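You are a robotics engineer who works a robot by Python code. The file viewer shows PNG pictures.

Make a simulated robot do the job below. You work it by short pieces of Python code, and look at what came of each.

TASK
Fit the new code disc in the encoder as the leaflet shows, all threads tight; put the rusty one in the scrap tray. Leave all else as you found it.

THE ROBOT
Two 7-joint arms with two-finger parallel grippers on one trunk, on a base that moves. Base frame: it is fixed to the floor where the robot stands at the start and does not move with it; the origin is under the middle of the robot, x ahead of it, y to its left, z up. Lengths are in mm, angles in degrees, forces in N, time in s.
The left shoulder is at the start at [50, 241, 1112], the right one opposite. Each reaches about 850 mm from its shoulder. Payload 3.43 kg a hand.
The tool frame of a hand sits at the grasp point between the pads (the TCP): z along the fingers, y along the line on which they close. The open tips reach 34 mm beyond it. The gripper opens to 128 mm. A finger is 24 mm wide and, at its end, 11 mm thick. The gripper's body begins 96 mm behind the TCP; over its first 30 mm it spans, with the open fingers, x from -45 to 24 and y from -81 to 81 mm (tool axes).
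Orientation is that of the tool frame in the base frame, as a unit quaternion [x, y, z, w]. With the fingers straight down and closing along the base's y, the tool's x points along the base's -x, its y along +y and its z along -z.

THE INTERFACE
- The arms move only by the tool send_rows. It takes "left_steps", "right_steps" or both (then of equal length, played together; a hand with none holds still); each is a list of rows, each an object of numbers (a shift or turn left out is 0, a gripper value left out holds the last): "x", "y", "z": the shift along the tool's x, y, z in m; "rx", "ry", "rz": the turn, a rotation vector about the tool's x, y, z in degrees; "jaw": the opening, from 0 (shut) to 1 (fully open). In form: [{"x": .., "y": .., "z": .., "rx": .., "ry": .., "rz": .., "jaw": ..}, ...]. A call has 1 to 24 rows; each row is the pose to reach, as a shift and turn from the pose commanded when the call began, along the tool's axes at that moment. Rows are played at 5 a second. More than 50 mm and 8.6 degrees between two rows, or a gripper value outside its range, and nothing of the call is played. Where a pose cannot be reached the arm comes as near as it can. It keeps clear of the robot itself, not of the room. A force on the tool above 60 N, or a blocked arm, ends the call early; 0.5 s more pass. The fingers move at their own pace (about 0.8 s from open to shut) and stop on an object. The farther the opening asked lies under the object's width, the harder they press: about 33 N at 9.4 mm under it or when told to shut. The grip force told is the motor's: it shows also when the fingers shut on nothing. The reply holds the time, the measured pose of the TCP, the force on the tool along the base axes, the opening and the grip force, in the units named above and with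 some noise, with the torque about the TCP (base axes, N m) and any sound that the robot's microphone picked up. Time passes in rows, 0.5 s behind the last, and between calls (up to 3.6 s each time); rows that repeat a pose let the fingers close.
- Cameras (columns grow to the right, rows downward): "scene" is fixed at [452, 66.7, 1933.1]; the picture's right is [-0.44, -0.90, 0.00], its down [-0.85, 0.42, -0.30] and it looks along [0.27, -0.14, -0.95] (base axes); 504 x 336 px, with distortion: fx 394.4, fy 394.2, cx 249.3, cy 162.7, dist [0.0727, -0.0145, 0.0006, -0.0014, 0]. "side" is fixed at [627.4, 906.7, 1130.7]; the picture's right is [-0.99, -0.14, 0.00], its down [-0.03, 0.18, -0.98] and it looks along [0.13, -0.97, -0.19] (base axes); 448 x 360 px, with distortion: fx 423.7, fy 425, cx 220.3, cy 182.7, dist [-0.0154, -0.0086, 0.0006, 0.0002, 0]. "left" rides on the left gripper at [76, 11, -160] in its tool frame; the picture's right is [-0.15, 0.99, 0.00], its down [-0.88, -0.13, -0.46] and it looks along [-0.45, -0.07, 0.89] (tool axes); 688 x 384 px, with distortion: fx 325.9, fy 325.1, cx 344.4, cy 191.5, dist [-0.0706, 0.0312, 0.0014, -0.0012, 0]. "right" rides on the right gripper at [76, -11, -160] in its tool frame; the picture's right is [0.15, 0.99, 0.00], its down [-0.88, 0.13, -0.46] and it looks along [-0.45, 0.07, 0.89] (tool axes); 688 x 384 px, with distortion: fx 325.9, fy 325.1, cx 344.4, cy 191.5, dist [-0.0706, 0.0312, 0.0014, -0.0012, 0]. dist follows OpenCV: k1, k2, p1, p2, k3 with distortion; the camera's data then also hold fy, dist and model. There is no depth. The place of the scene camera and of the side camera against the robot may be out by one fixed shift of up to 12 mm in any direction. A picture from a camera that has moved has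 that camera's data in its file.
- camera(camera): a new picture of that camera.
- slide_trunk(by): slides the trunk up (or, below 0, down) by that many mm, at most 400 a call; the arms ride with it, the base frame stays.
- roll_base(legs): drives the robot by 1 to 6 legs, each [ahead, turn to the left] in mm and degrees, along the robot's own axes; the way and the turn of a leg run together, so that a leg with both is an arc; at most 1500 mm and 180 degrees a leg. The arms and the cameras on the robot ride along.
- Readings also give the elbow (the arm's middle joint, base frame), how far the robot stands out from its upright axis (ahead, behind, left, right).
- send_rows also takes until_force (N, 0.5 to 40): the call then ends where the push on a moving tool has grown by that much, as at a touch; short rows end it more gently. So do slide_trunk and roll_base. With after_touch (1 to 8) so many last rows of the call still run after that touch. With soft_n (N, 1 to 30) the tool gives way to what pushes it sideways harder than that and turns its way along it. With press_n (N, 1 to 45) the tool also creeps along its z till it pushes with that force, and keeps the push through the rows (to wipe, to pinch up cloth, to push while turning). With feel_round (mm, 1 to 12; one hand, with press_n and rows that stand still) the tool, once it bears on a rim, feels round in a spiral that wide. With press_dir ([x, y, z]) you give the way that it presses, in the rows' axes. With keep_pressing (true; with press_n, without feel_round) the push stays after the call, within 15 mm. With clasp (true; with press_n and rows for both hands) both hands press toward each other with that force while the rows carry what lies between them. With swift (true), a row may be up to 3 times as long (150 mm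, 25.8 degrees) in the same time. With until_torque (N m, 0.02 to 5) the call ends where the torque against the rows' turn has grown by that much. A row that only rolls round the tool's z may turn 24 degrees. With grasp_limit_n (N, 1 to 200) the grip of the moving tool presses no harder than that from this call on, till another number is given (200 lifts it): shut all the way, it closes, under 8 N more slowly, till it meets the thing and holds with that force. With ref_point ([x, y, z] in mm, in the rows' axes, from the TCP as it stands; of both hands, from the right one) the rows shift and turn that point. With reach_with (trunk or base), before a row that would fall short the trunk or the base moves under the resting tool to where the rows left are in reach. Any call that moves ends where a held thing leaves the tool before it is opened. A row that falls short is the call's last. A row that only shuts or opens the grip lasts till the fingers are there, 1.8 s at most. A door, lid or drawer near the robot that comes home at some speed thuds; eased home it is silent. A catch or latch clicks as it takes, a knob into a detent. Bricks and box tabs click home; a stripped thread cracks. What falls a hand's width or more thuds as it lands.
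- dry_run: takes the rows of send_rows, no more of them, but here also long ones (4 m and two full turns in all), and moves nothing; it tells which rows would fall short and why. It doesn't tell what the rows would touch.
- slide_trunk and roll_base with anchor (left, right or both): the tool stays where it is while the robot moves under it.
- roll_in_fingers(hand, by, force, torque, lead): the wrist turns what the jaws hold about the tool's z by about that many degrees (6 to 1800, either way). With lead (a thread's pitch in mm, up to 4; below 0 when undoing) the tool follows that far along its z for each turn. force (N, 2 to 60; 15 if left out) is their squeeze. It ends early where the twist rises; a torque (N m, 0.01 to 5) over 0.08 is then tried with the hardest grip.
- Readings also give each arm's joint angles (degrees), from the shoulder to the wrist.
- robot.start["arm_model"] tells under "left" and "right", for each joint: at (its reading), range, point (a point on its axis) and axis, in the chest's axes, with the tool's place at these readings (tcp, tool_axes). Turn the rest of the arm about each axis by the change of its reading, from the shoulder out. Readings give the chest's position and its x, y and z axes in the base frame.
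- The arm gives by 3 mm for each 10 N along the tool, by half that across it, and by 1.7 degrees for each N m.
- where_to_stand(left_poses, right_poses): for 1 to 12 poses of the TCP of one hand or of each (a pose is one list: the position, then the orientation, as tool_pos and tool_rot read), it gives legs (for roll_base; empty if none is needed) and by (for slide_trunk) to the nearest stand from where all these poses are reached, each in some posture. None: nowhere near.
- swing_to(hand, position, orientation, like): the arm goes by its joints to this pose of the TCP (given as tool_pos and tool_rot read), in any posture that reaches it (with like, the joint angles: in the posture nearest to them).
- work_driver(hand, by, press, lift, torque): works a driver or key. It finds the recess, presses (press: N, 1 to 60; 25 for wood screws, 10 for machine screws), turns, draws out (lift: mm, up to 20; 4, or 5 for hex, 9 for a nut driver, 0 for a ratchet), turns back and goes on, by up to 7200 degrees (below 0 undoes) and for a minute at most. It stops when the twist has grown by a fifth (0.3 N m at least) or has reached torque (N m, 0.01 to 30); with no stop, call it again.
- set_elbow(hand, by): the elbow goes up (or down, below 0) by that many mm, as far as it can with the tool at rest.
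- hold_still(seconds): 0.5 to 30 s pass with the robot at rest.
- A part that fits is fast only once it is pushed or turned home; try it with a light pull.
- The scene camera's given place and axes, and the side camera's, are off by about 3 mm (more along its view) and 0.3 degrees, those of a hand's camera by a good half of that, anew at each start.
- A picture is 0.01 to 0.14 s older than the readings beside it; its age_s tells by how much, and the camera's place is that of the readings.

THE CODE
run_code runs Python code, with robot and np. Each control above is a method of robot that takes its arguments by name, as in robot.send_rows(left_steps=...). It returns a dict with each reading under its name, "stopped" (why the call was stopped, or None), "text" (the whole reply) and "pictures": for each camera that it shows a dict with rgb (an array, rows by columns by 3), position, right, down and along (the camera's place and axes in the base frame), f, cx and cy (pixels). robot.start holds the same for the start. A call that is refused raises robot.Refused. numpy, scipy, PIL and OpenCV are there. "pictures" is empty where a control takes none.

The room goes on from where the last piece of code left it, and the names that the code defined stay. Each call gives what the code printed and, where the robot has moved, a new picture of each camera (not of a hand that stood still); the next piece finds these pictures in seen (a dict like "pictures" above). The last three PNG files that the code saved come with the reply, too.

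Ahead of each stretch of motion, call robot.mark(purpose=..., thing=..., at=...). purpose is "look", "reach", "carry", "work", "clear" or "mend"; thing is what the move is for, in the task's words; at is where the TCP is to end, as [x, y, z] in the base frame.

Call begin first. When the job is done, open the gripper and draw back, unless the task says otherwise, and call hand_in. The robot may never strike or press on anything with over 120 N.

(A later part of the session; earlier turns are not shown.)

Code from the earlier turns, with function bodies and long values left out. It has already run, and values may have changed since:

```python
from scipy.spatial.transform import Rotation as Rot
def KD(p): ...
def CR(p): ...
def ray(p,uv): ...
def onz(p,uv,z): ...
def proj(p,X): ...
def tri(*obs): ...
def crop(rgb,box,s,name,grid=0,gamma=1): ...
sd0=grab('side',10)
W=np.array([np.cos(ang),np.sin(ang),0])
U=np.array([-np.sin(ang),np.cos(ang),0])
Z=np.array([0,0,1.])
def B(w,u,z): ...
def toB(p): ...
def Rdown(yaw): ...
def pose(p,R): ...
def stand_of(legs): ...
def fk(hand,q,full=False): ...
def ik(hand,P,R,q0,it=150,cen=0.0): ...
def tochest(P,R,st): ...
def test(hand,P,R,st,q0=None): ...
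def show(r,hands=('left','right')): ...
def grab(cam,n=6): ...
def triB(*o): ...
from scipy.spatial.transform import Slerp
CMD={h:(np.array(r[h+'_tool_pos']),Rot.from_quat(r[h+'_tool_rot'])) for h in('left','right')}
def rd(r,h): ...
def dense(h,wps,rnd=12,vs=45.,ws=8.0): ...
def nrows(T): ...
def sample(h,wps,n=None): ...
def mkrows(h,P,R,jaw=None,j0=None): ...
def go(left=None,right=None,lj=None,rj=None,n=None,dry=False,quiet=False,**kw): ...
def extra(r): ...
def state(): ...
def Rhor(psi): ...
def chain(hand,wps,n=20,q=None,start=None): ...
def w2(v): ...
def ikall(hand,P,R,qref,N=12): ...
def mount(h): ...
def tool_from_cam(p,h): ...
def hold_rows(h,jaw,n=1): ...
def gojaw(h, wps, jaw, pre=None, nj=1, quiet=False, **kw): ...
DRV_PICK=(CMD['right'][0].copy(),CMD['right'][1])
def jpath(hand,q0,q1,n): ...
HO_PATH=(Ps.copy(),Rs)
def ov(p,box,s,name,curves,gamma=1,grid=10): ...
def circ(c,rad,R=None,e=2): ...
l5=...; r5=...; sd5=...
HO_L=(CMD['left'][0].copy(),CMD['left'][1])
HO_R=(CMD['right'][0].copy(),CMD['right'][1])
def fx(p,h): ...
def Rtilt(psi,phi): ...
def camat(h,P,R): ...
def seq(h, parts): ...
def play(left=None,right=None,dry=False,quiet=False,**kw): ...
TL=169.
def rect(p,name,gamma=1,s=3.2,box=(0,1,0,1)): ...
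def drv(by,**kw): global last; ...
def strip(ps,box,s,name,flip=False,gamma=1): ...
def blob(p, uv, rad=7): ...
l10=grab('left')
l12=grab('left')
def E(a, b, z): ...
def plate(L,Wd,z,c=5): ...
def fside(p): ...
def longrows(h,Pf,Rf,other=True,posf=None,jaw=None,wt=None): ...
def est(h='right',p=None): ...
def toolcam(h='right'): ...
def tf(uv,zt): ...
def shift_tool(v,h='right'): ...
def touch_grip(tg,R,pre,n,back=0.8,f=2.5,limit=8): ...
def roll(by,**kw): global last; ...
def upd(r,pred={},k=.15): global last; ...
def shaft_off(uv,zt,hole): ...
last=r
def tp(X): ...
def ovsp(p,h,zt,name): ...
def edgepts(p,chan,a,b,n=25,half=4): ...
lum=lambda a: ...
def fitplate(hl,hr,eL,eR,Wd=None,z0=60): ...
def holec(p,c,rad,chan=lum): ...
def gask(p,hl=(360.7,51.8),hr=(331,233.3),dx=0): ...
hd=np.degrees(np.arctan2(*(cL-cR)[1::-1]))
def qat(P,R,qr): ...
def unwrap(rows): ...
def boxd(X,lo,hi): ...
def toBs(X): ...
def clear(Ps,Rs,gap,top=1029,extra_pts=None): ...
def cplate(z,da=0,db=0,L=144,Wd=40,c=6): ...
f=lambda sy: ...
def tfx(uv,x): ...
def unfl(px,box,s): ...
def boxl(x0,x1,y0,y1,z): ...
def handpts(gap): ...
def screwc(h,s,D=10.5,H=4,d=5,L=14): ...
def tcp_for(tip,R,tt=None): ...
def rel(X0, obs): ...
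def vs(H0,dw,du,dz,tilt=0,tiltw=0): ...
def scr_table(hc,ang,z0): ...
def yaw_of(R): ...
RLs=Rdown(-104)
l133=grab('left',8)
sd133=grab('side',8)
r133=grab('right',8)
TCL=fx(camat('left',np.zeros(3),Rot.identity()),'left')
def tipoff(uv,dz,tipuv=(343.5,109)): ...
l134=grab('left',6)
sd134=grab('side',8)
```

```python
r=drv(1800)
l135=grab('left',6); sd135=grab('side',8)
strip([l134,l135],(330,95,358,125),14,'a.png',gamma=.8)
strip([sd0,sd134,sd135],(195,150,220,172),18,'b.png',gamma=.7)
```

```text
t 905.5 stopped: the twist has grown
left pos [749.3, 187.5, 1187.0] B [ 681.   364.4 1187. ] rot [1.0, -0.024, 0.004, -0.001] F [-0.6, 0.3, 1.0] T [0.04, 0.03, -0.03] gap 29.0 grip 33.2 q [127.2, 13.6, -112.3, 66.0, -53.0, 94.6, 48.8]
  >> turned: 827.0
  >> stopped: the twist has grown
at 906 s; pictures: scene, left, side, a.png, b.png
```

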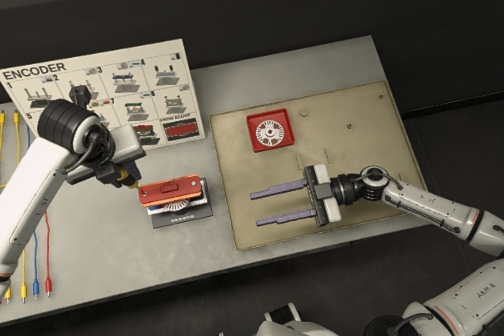

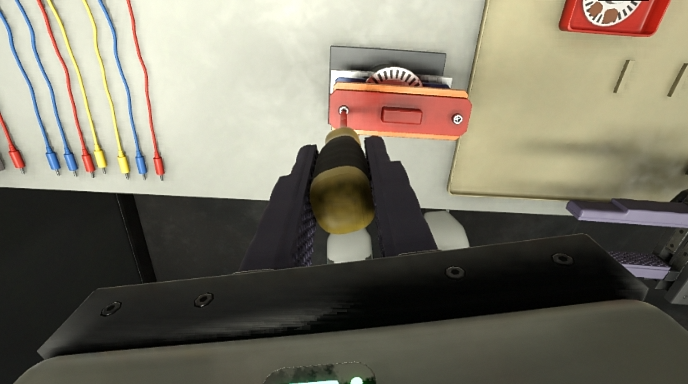

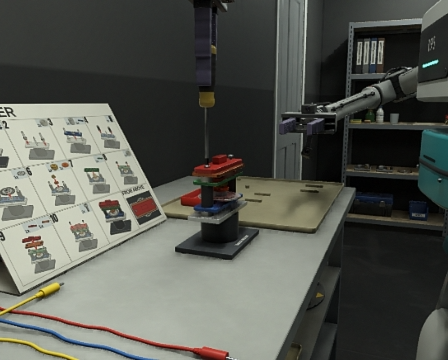

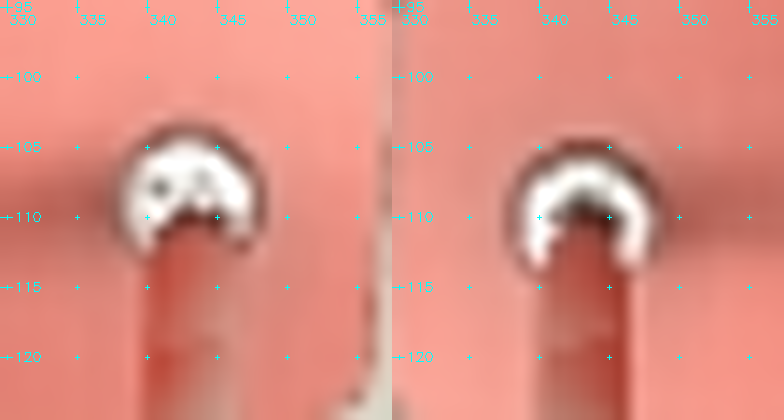

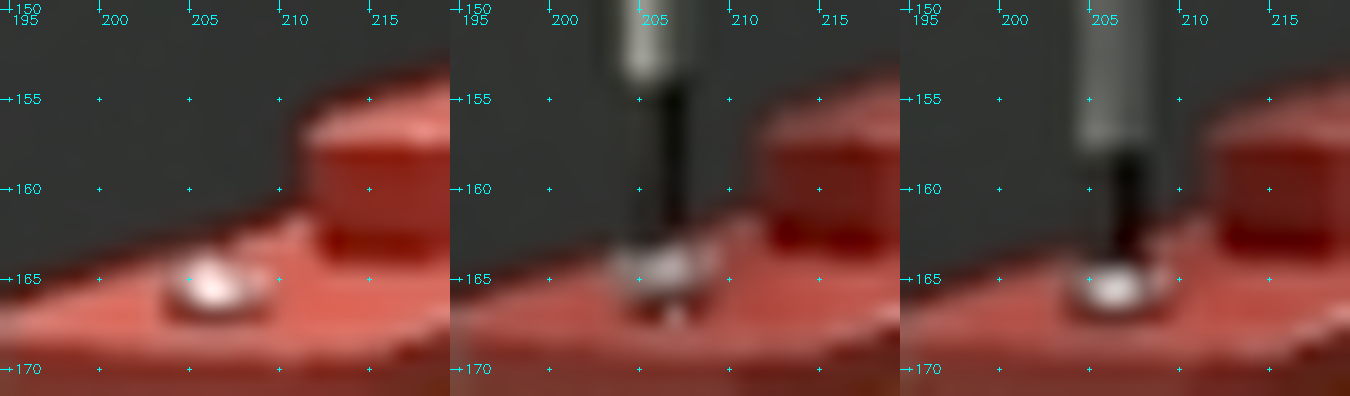

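```python
def snug(tq=0.5,n=14,step=3):
    global last
    R0=rd(last,'left')[1]
    rows=[dict(rz=0.),dict(rz=0.)]+[dict(rz=float(step*(i+1))) for i in range(n)]
    r=robot.send_rows(left_steps=rows,press_n=14,until_torque=tq,ref_point=[-1.2,0,172])
    last=r; CMD['left']=rd(r,'left'); show(r,('left',)); extra(r)
    print('turned',np.degrees((R0.inv()*rd(r,'left')[1]).as_rotvec()).round(1)); return r
r=snug()
l136=grab('left',6); sd136=grab('side',8)
strip([l135,l136],(330,95,358,125),14,'a.png',gamma=.8)
strip([sd0,sd135,sd136],(195,150,220,172),18,'b.png',gamma=.7)
```

```text
t 907.9 stopped: stopped in row 8 (left hand): the torque grew by the amount asked; the commanded pose is now the measured one
left pos [749.3, 187.1, 1187.4] B [ 681.1  364.  1187.4] rot [0.989, -0.149, 0.006, -0.002] F [-0.7, 0.6, 2.0] T [0.1, 0.05, 0.04] gap 29.0 grip 32.8 q [126.0, 14.1, -109.8, 66.3, -55.2, 95.6, 35.6]
  >> left joints allow a turn about the tool's z of: [210.0, -150.0]
  >> stopped in row 8 (left hand): the torque grew by the amount asked; the commanded pose is now the measured one
turned [ 0.1  0.2 14.4]
at 908 s; pictures: scene, left, side, a.png, b.png
```

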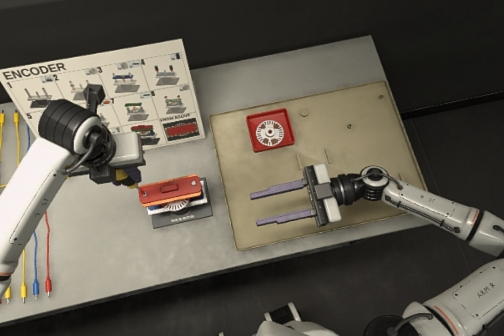

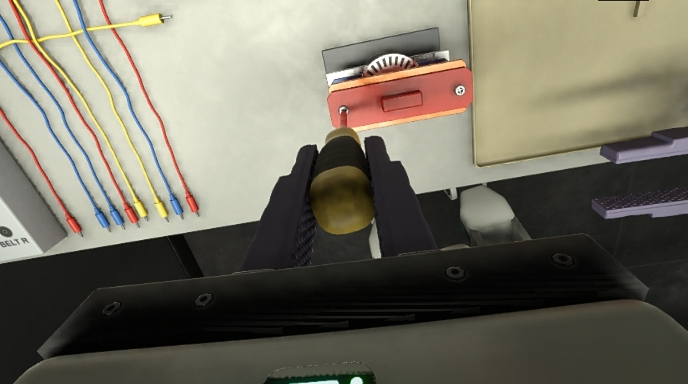

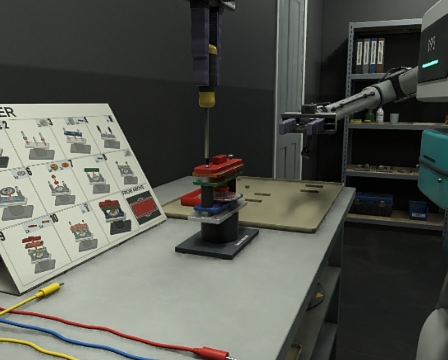

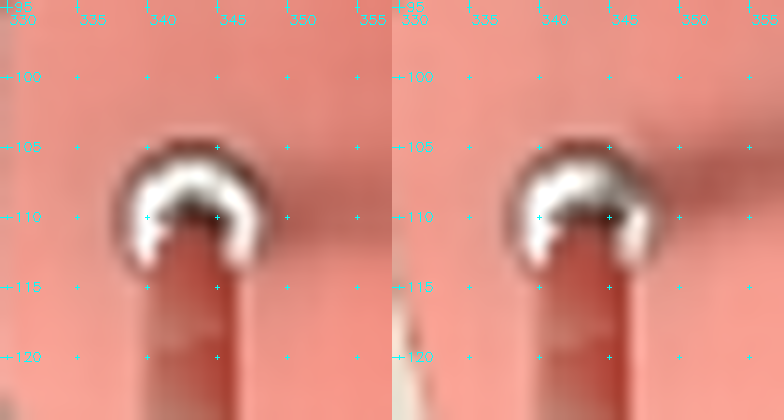

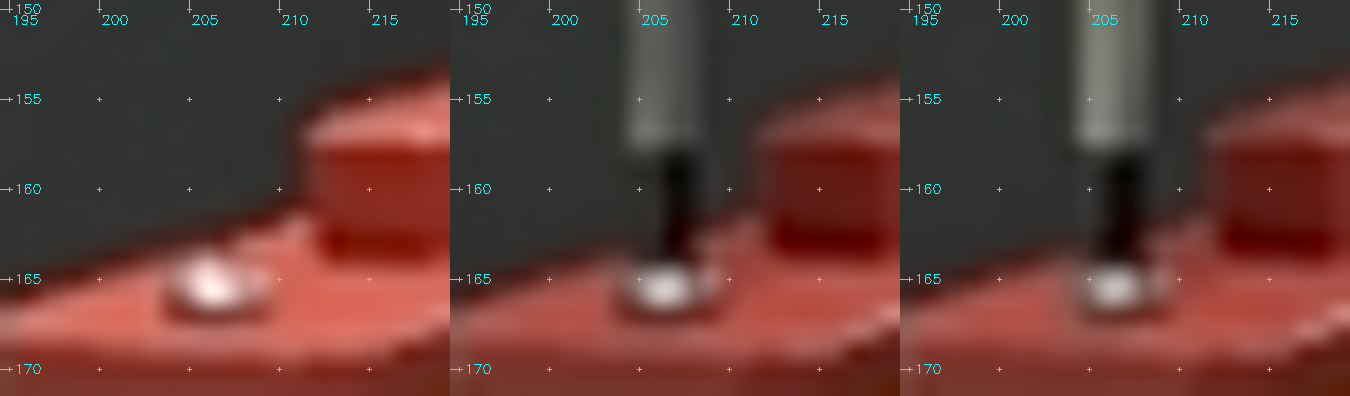

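```python
P0,R0=CMD['left']; yw=yaw_of(R0); RLs=Rdown(yw); print(yw)
tipL=np.array([-1.2,0,172]); tipP=B(680.3,248.6,1032.5); PLs=tipP-RLs.apply(tipL)
robot.mark(purpose='carry',thing='screwdriver to the right screw',at=list(map(float,PLs)))
r=play(left=[('m',[(P0+Z*14,R0,.25),(P0+Z*34-U*10,RLs,.4),(PLs+Z*17+U*10,RLs,.6),(PLs+Z*8,RLs,.3),(PLs,RLs,.2)]),('w',2)])
l137=grab('left',8); sd137=grab('side',8); r137=grab('right',6)
crop(l137['rgb'],(325,92,362,128),18,'a.png',5,gamma=.8)
strip([sd137],(218,138,243,165),22,'b.png',gamma=.7)
print(toB(est('left',l137)))
```

```text
162.8629664920761
t 910.1 stopped: None
left pos [722.0, 76.0, 1202.6] B [ 681.7  249.6 1202.6] rot [0.989, -0.148, 0.0, 0.001] F [0.4, -0.5, -1.6] T [0.0, 0.0, -0.01] gap 29.0 grip 33.3 q [124.8, -4.0, -105.6, 50.2, -52.3, 99.4, 40.3]
  >> left joints allow a turn about the tool's z of: [220.0, -140.0]
  err left [ 0.2  1.1 -1.9] [-0.11  0.02  0.12]
[ 681.78155906  249.40532006 1202.02869643]
at 910 s; pictures: scene, left, side, a.png, b.png
```

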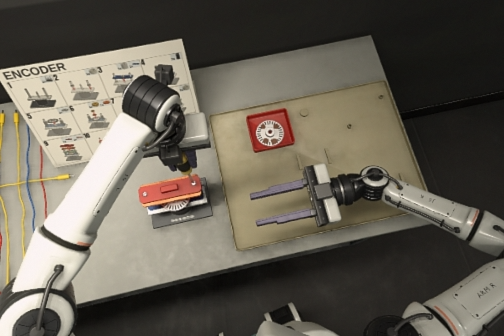

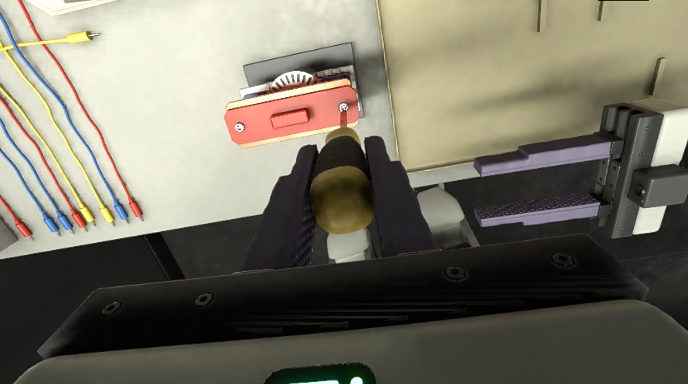

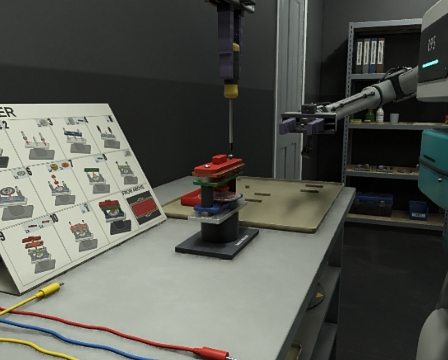

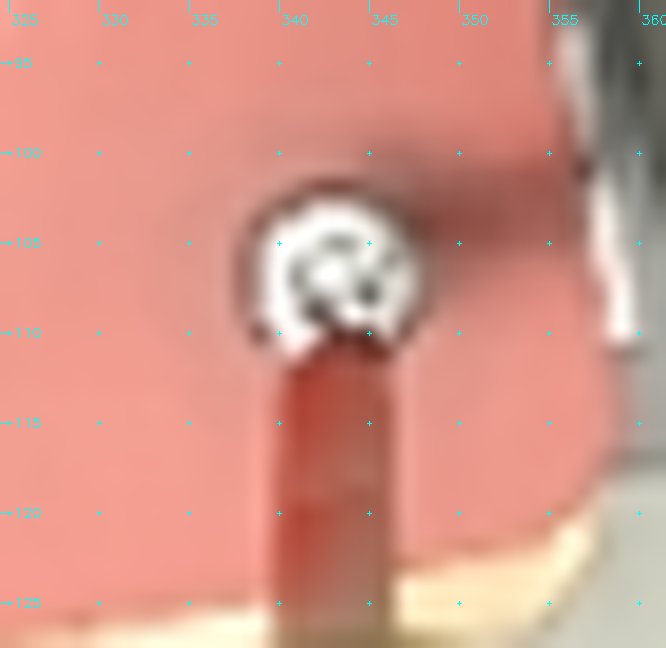

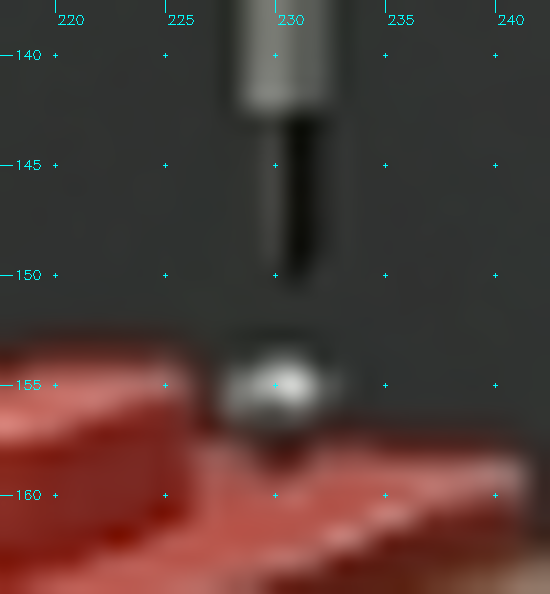

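```python
d=tipoff((343,106.8),6,(343.3,109.5))
robot.mark(purpose='work',thing='right cover screw',at=list(map(float,B(680.6,249,1188))))
r=drv(2700)
l138=grab('left',6); sd138=grab('side',8)
strip([l137,l138],(330,95,358,125),14,'a.png',gamma=.8)
strip([sd0,sd137,sd138],(218,143,243,165),18,'b.png',gamma=.7)
```

```text
[ -1.9  -0.3 172. ] [ -0.5  -0.4 178. ] bench [1.5 0.  0. ]
t 975.3 stopped: None
left pos [720.0, 76.7, 1193.1] B [ 679.6  249.8 1193.1] rot [0.099, 0.995, 0.0, -0.006] F [0.2, 0.2, -0.8] T [-0.02, 0.01, -0.02] gap 29.0 grip 32.8 q [113.5, -2.5, -83.6, 51.7, -73.6, 108.5, -128.2]
  >> turned: 746.0
at 975 s; pictures: scene, left, side, a.png, b.png
```

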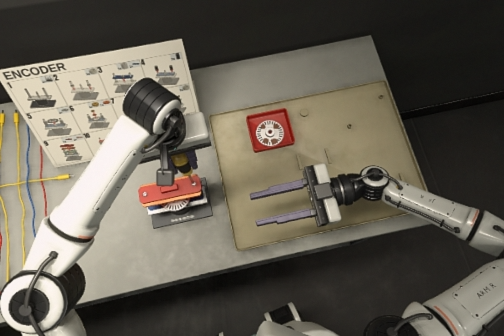

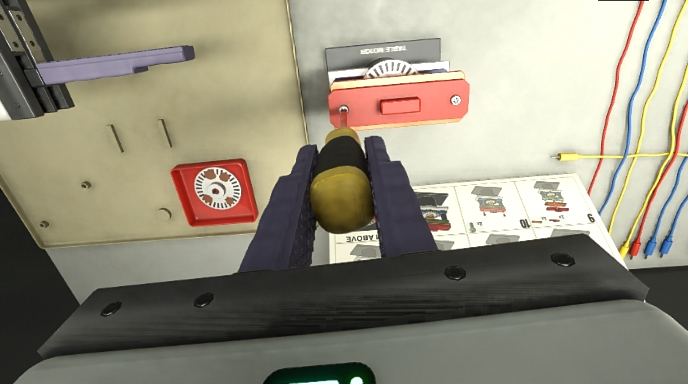

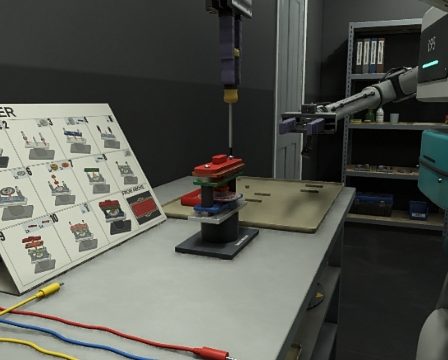

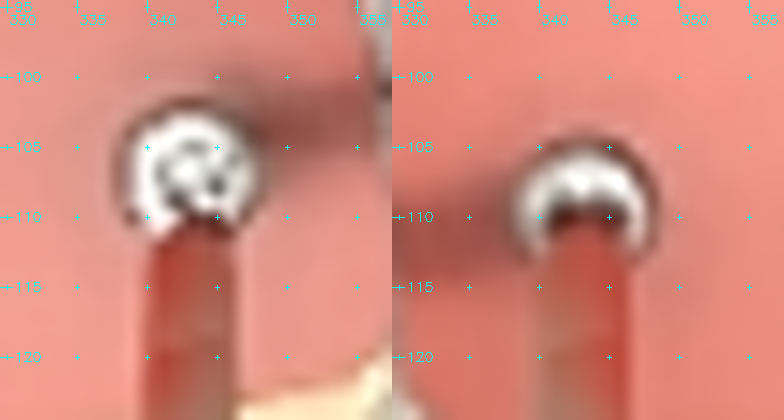

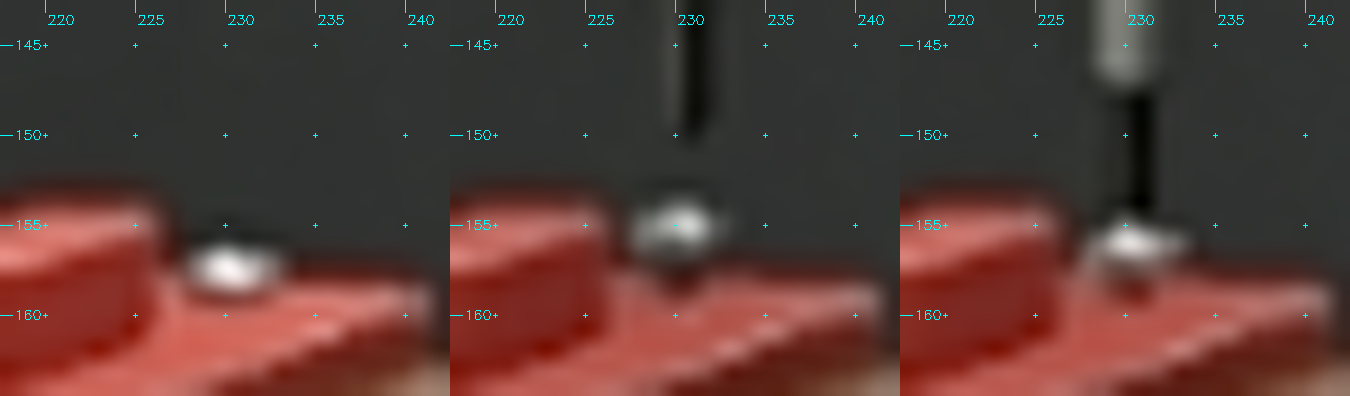

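```python
r=drv(1800)
l139=grab('left',6); sd139=grab('side',8)
strip([l138,l139],(330,95,358,125),14,'a.png',gamma=.8)
strip([sd0,sd138,sd139],(218,143,243,165),18,'b.png',gamma=.7)
```

```text
t 1025.7 stopped: the twist has grown
left pos [720.7, 76.5, 1187.5] B [ 680.4  249.8 1187.5] rot [-0.446, 0.895, 0.0, -0.005] F [-0.7, 0.7, 0.2] T [0.09, 0.01, 0.0] gap 29.0 grip 32.9 q [114.7, -1.6, -87.9, 53.1, -69.8, 105.4, -64.0]
  >> turned: 942.0
  >> stopped: the twist has grown
at 1026 s; pictures: scene, left, side, a.png, b.png
```

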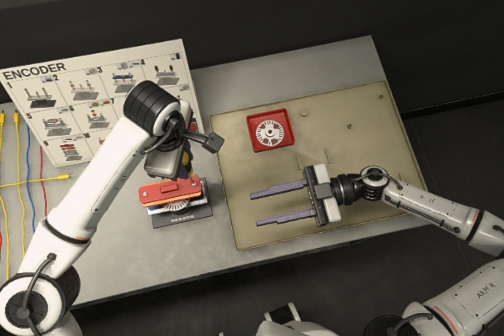

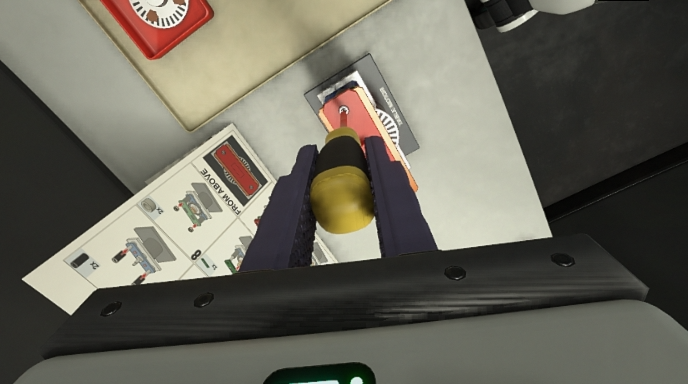

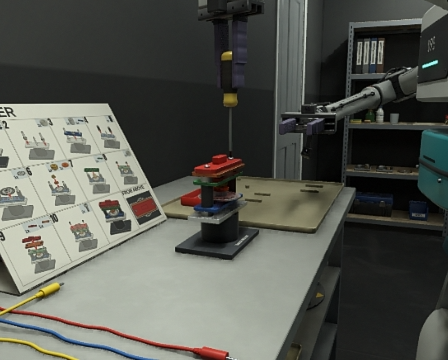

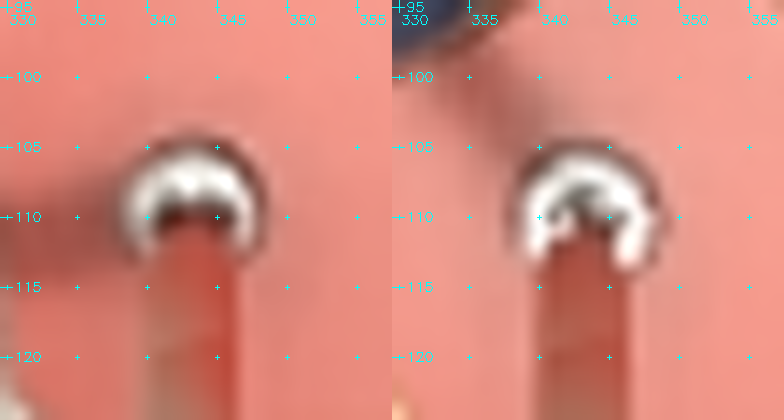

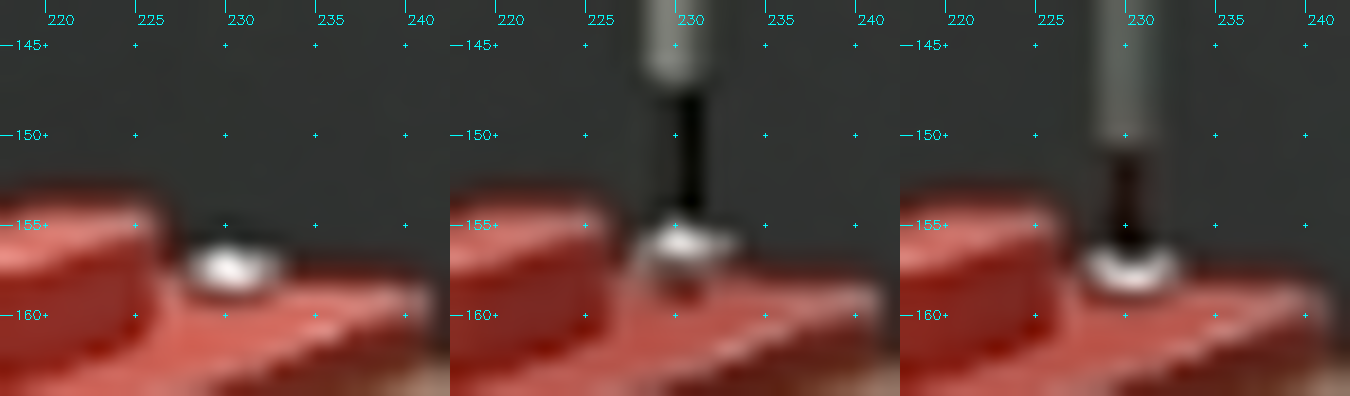

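```python
r=snug()
l140=grab('left',6); sd140=grab('side',8)
strip([sd0,sd140],(185,145,250,215),9,'b.png',gamma=.7)
# the hand-over as it was
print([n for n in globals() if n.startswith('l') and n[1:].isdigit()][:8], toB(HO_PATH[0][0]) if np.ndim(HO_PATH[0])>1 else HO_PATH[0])
print(np.array([toB(p) for p in HO_PATH[0]]).round(0))
```

```text
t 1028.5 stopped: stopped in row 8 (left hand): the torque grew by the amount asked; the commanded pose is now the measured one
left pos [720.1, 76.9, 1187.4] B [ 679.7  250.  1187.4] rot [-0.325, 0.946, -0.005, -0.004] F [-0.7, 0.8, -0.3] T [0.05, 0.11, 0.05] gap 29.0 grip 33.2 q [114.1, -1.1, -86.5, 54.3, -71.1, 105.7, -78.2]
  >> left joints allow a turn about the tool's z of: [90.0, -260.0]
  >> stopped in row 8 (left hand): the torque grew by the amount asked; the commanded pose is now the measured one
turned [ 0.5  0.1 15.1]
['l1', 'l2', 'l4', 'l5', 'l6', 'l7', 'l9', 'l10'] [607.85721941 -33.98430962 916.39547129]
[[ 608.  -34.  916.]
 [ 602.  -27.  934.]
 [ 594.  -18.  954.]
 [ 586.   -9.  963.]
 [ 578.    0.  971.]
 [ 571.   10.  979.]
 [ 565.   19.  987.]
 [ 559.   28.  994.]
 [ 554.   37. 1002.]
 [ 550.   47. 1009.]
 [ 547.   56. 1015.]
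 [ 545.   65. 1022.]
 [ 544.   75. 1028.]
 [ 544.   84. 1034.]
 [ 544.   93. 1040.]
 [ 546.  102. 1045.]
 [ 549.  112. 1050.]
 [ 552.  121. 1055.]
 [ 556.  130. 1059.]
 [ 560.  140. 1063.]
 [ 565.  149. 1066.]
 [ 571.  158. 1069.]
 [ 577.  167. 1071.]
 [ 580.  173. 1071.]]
at 1028 s; pictures: scene, left, side, b.png
```

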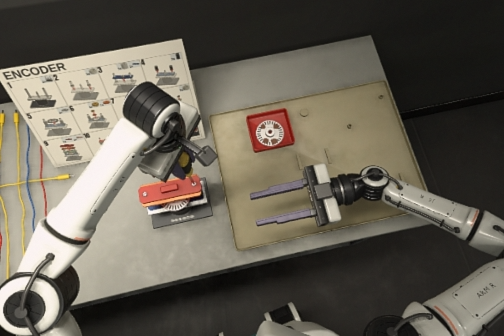

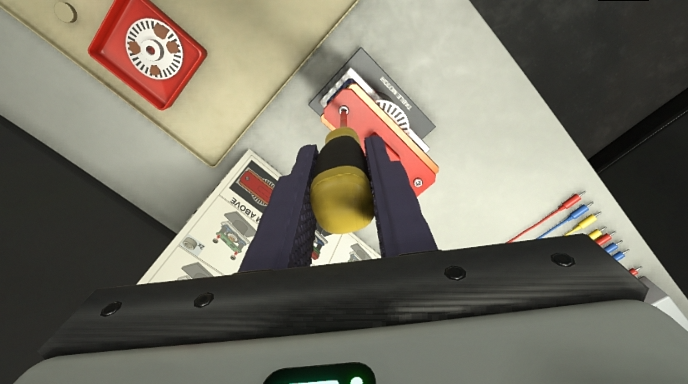

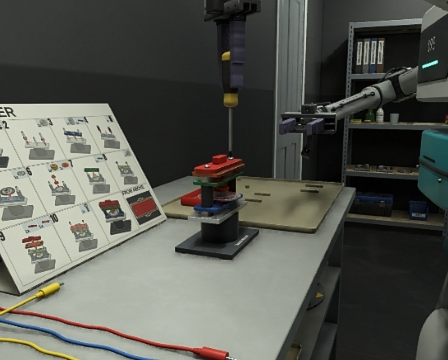

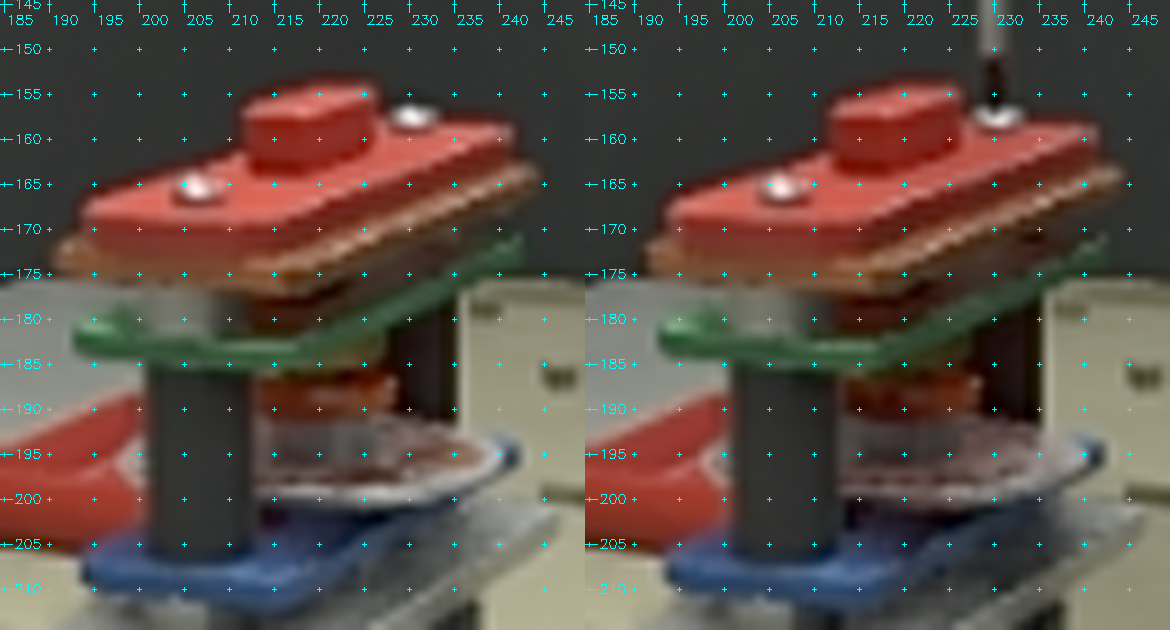

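```python
P0,R0=CMD['left']; PHL,RHL=HO_L; sl=Slerp([0,1],Rot.concatenate([R0,RHL]))
wp=[(P0+Z*22,R0,.35),(B(620,225,1208),sl(.55),.7),(B(584,202,1150),RHL,.7),(PHL,RHL,.5)]
Ps,Rs=sample('left',wp,13); print([toB(P+R.apply([0,0,172])).round(0).tolist() for P,R in zip(Ps,Rs)])
if play(left=[('m',wp,None,13),('w',1)],dry=True):
    robot.mark(purpose='carry',thing='screwdriver (hand it to the right hand to put it back)',at=list(map(float,PHL)))
    r=play(left=[('m',wp,None,13),('w',1)])
    r141=grab('right',6); sd141=grab('side',6); l141=grab('left',4)
    for n in ['r2','r3','r4','r5','r6']: print(n,toB(tool_from_cam(globals()[n],'right')[0]).round(1))
    strip([r5,r141],(250,20,440,300),3,'a.png',gamma=.7)
    strip([sd5,sd141],(250,40,350,220),5,'b.png',gamma=.7)
```

```text
[[679.0, 248.0, 1024.0], [678.0, 247.0, 1037.0], [666.0, 242.0, 1037.0], [654.0, 238.0, 1037.0], [642.0, 233.0, 1037.0], [631.0, 228.0, 1036.0], [619.0, 224.0, 1035.0], [611.0, 218.0, 1021.0], [602.0, 213.0, 1008.0], [594.0, 208.0, 994.0], [585.0, 203.0, 980.0], [581.0, 200.0, 959.0], [579.0, 199.0, 949.0]]
rows 14 every row is in reach
t 1031.7 stopped: None
left pos [611.2, 51.7, 1120.5] B [ 580.2  199.  1120.5] rot [0.123, 0.992, -0.001, -0.003] F [-0.2, 0.7, -1.1] T [-0.02, -0.01, 0.0] gap 29.0 grip 33.2 q [112.6, 3.1, -88.7, 84.9, -67.3, 94.3, -106.3]
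  >> left joints allow a turn about the tool's z of: [70.0, -310.0]
  err left [ 0.9 -0.3 -0.3] [-0.04  0.31 -0.07]
r2 [601.7 -31.  948.5]
Traceback (most recent call last):
  File "code196", line 8, in <module>
    for n in ['r2','r3','r4','r5','r6']: print(n,toB(tool_from_cam(globals()[n],'right')[0]).round(1))
                                                     ~~~~~~~~~~~~~^^^^^^^^^^^^^^^^^^^^^^
  File "code15", line 8, in tool_from_cam
    m,M=mount(h); R=Rot.from_matrix(CR(p).T@M); return p['position']-R.apply(m),R
                                    ~~^^^
  File "code2", line 8, in CR
    def CR(p): return np.array([p['right'],p['down'],p['along']],float)
                                ~^^^^^^^^^
IndexError: only integers, slices (`:`), ellipsis (`...`), numpy.newaxis (`None`) and integer or boolean arrays are valid indices
at 1032 s; pictures: scene, left, side
```

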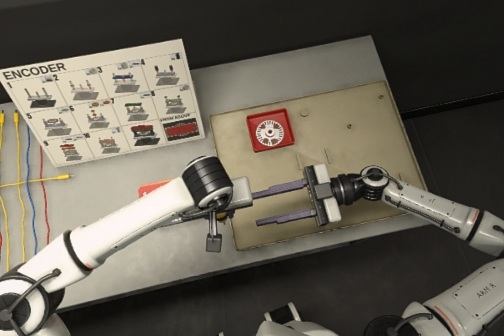

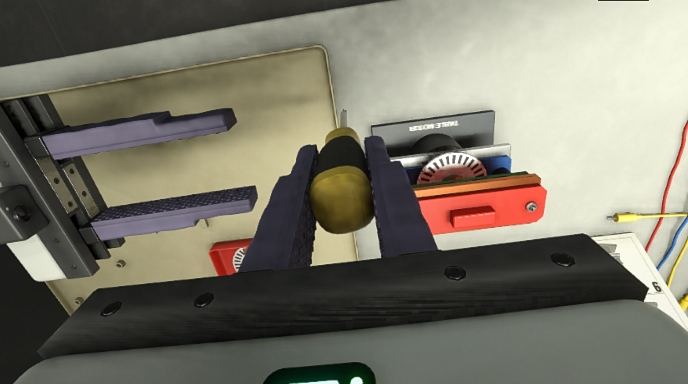

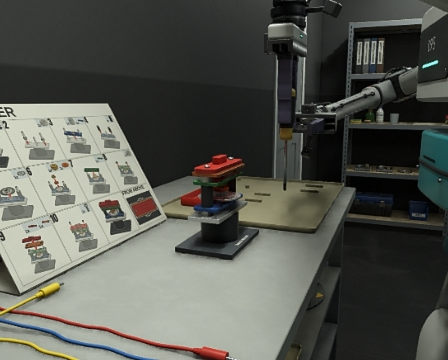

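```python
for n in ['r5','r6','r7']:
    P,R=tool_from_cam(globals()[n],'right'); print(n,toB(P).round(1),R.as_quat().round(3))
print(toB(est('right',r141)),toB(CMD['right'][0]),CMD['right'][1].as_quat().round(3),HO_R[1].as_quat().round(3))
strip([r5,r141],(250,20,440,300),3,'a.png',gamma=.7)
strip([sd5,sd141],(250,40,350,220),5,'b.png',gamma=.7)
strip([l5,l141],(130,90,400,260),2,'c.png',gamma=.7)
```

```text
r5 [ 580.2  173.7 1070.5] [-0.448  0.569  0.425  0.543]
r6 [ 591.5   95.3 1081.3] [-0.426  0.711  0.288  0.479]
r7 [ 591.7   95.3 1081.5] [-0.426  0.711  0.288  0.479]
[ 579.7299304    95.51636164 1072.78836701] [ 579.40509327   94.56296666 1072.43519   ] [ 0.445 -0.57  -0.424 -0.546] [-0.446  0.57   0.425  0.544]
at 1032 s; pictures: a.png, b.png, c.png
```

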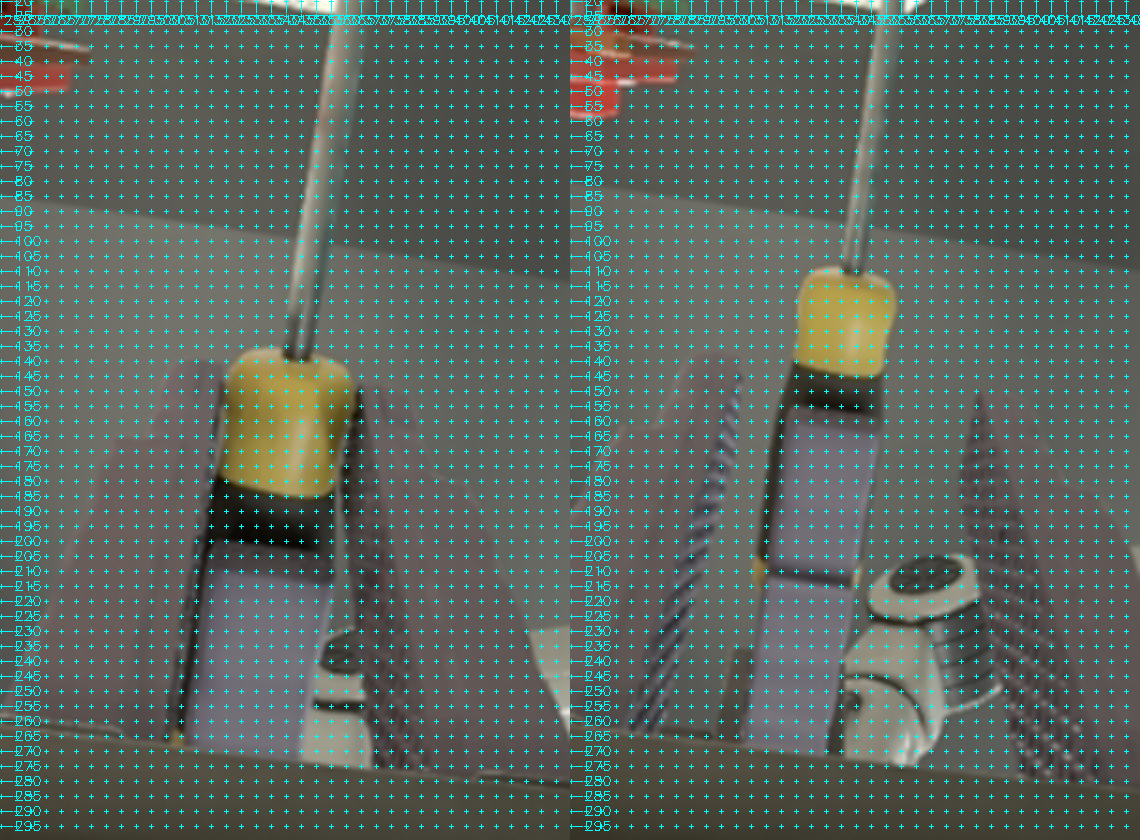

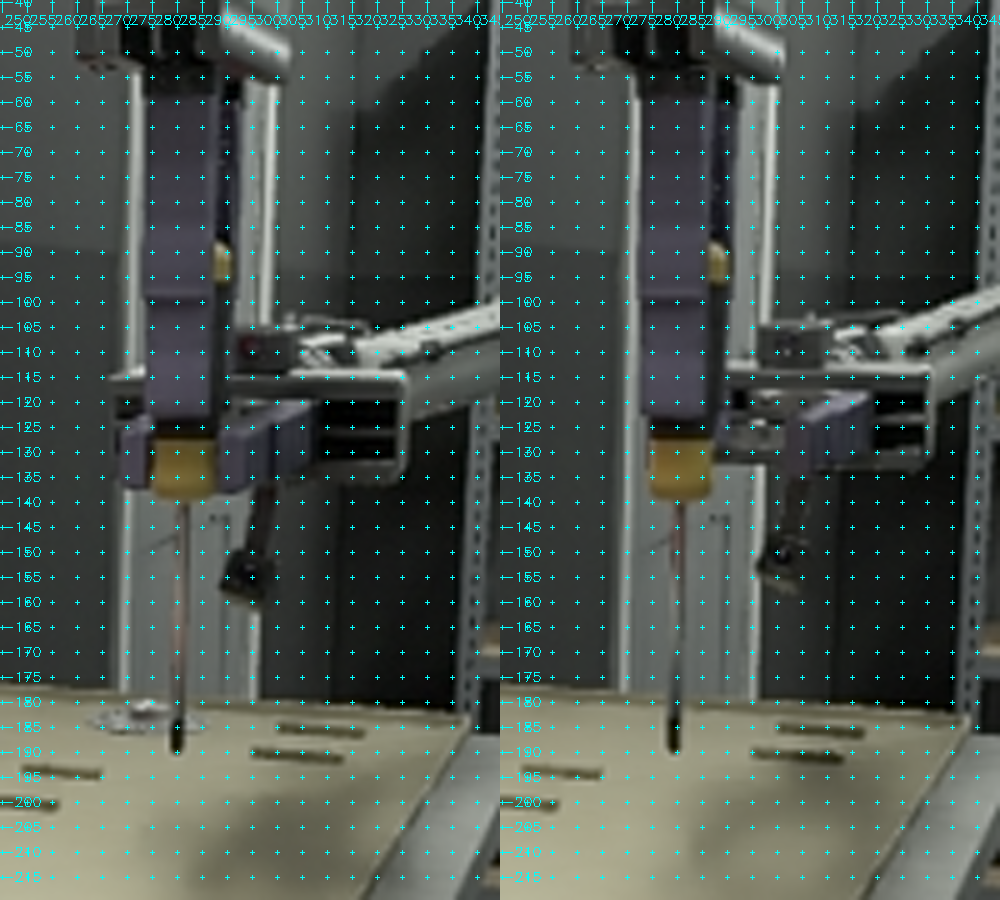

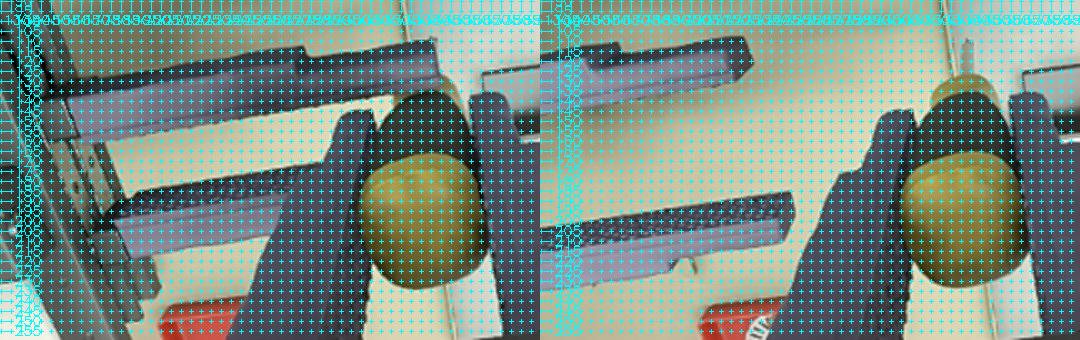

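```python
PHr=B(580.2,173.3,1070.0); RHr=HO_R[1]
robot.mark(purpose='reach',thing='screwdriver',at=list(map(float,PHr)))
r=play(right=[('m',[(B(580.2,150,1070),RHr,.6),(PHr,RHr,.3)],48),('w',1)],grasp_limit_n=200)
r142=grab('right',6); print(toB(est('right',r142)))
strip([r5,r142],(280,100,410,240),4,'a.png',gamma=.7)
```

```text
t 1033.1 stopped: None
right pos [604.0, 29.0, 1070.3] B [ 578.7  175.3 1070.3] rot [-0.445, 0.57, 0.423, 0.546] F [-0.8, 0.3, 0.1] T [0.02, 0.0, -0.01] gap 48.2 grip 0.1 q [50.8, 71.6, -71.8, 122.3, -8.8, 30.7, 74.8]
  >> right joints allow a turn about the tool's z of: [140.0, -300.0]
  err right [-1.5  2.   0.3] [-0.02 -0.16 -0.25]
[ 578.75768933  175.64258517 1069.82190611]
at 1033 s; pictures: scene, right, side, a.png
```

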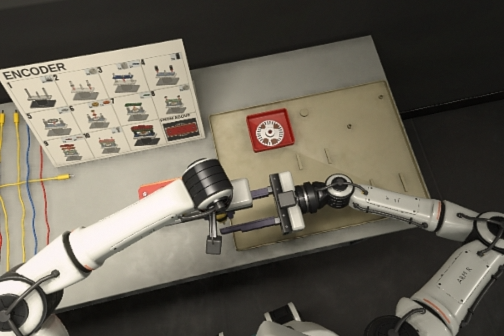

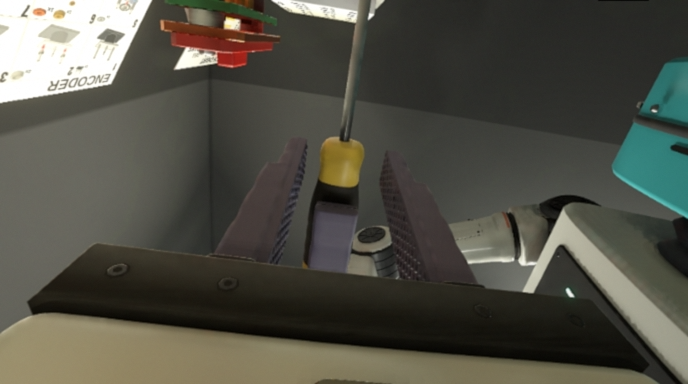

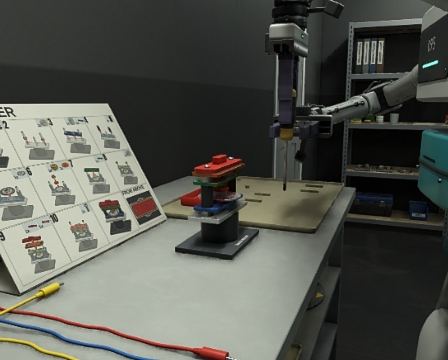

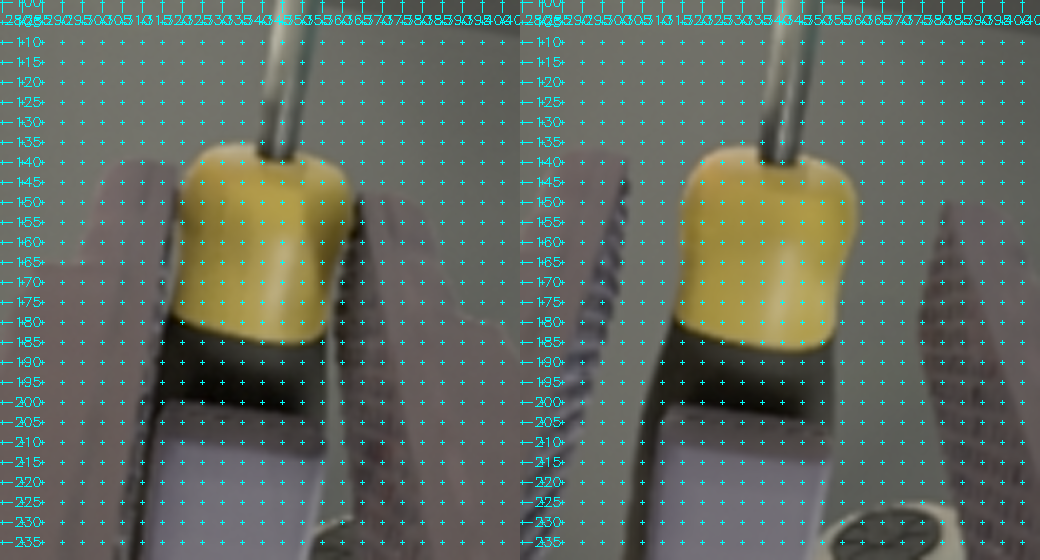

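```python
P1=CMD['right'][0]+W*2.0-U*0.5
r=play(right=[('m',[(P1,RHr)],36,2),('j',0),('w',2)])
r143=grab('right',6); print(toB(est('right',r143)),last['left_contact_force'])
strip([r5,r143],(280,100,410,240),4,'a.png',gamma=.7)
```

```text
t 1034.4 stopped: None
right pos [605.4, 25.7, 1069.4] B [ 580.9  172.4 1069.4] rot [-0.445, 0.57, 0.422, 0.547] F [0.4, 2.3, 0.3] T [-0.02, -0.01, 0.0] gap 26.7 grip 32.9 q [51.0, 71.5, -71.8, 121.8, -8.9, 31.2, 75.0]
  >> right joints allow a turn about the tool's z of: [140.0, -300.0]
  err right [-0.9 -1.  -0.7] [-0.04 -0.28 -0.36]
[ 580.82578579  173.92157979 1068.62495922] [1.0, -1.9, -1.5]
at 1034 s; pictures: scene, right, side, a.png
```

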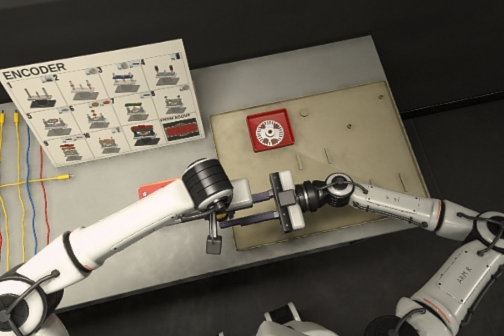

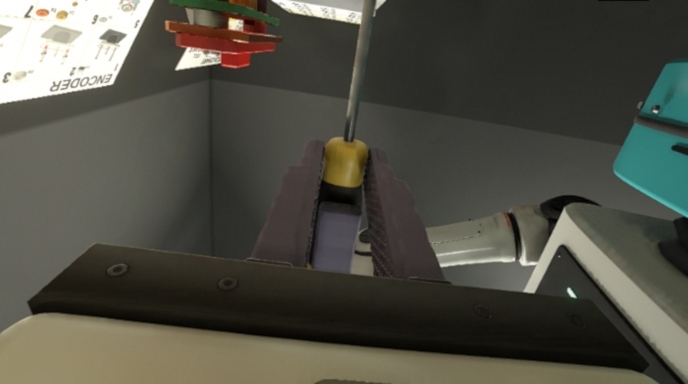

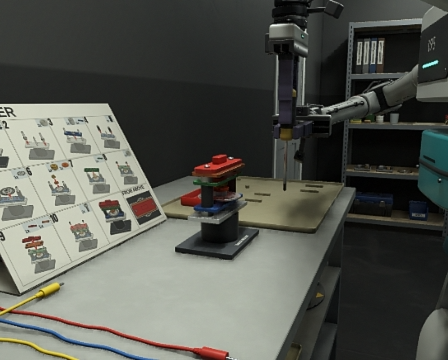

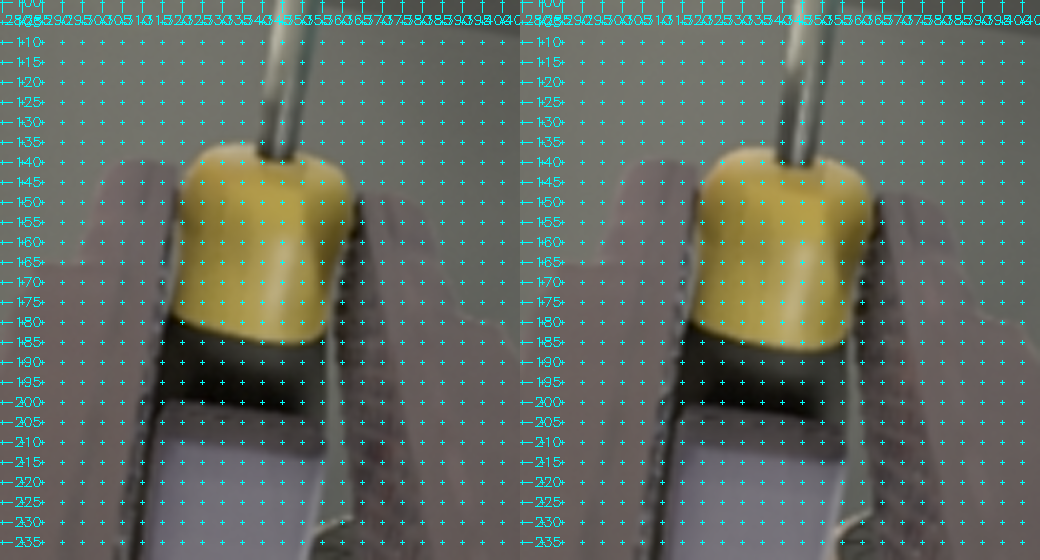

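```python
P0,R0=CMD['left']
robot.mark(purpose='clear',thing='screwdriver',at=list(map(float,P0+Z*95)))
r=play(left=[('j',58),('w',1),('m',[(P0+Z*98,R0,.6)],58)])
r144=grab('right',4); sd144=grab('side',4)
print(last['right_finger_gap'],last['right_contact_force'])
strip([r143,r144],(280,60,410,260),4,'a.png',gamma=.7)
Ph,Rh=HO_PATH; print(len(Ph),toB(DRV_PICK[0]))
idx=list(range(22,-1,-1)); PsR=np.array([Ph[i] for i in idx]+[DRV_PICK[0]+Z*10]); RsR=[Rh[i] for i in idx]+[DRV_PICK[1]]
drvp=np.array([[122,0,26],[60,0,26],[-85,0,26]],float)
for P,R in list(zip(PsR,RsR))[::2]+[(PsR[-1],RsR[-1])]: print(toB(P).round(0),toBs(P+R.apply(drvp[[0,2]])).round(0).tolist())
print(clear(PsR,RsR,27,1029,drvp))
```

```text
t 1036.7 stopped: None
left pos [609.4, 54.0, 1218.5] B [ 577.9  200.8 1218.5] rot [0.123, 0.992, -0.004, 0.001] F [0.6, 0.4, -0.7] T [-0.02, 0.0, -0.02] gap 57.9 grip 0.1 q [121.8, 0.8, -83.8, 73.7, -60.5, 103.7, -110.8]
  >> left joints allow a turn about the tool's z of: [60.0, -320.0]
  err left [-1.6  1.2  0.6] [-0.22 -0.03 -0.05]
26.7 [-0.2, -0.3, 0.0]
24 [608.68650956 -34.91261502 903.84331156]
[ 577.  167. 1071.] [[582.0, 188.0, 948.0], [570.0, 197.0, 1154.0]]
[ 565.  149. 1066.] [[591.0, 173.0, 946.0], [537.0, 175.0, 1146.0]]
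[ 556.  130. 1059.] [[598.0, 161.0, 946.0], [508.0, 149.0, 1132.0]]
[ 549.  112. 1050.] [[605.0, 152.0, 946.0], [485.0, 119.0, 1112.0]]
[ 544.   93. 1040.] [[610.0, 146.0, 948.0], [470.0, 86.0, 1088.0]]
[ 544.   75. 1028.] [[614.0, 142.0, 950.0], [465.0, 52.0, 1062.0]]
[ 547.   56. 1015.] [[616.0, 137.0, 950.0], [469.0, 17.0, 1034.0]]
[ 554.   37. 1002.] [[617.0, 132.0, 949.0], [484.0, -16.0, 1005.0]]
[565.  19. 987.] [[616.0, 125.0, 946.0], [507.0, -48.0, 978.0]]
[578.   0. 971.] [[614.0, 115.0, 938.0], [538.0, -77.0, 953.0]]
[594. -18. 954.] [[611.0, 102.0, 927.0], [574.0, -101.0, 930.0]]
[608. -34. 916.] [[609.0, 88.0, 890.0], [607.0, -119.0, 890.0]]
[609. -35. 914.] [[609.0, 87.0, 888.0], [609.0, -120.0, 888.0]]
[[ 69.  78.  88.  89.  91.  93.  95.  96.  98.  99. 100. 102. 104. 106.
  108. 111. 115. 120. 125. 131. 138. 146. 153. 153.]
 [ 73.  72.  71.  71.  71.  71.  71.  72.  73.  74.  75.  75.  75.  75.
   74.  73.  69.  62.  55.  48.  42.  23.   7.   5.]]
at 1037 s; pictures: scene, left, side, a.png
```

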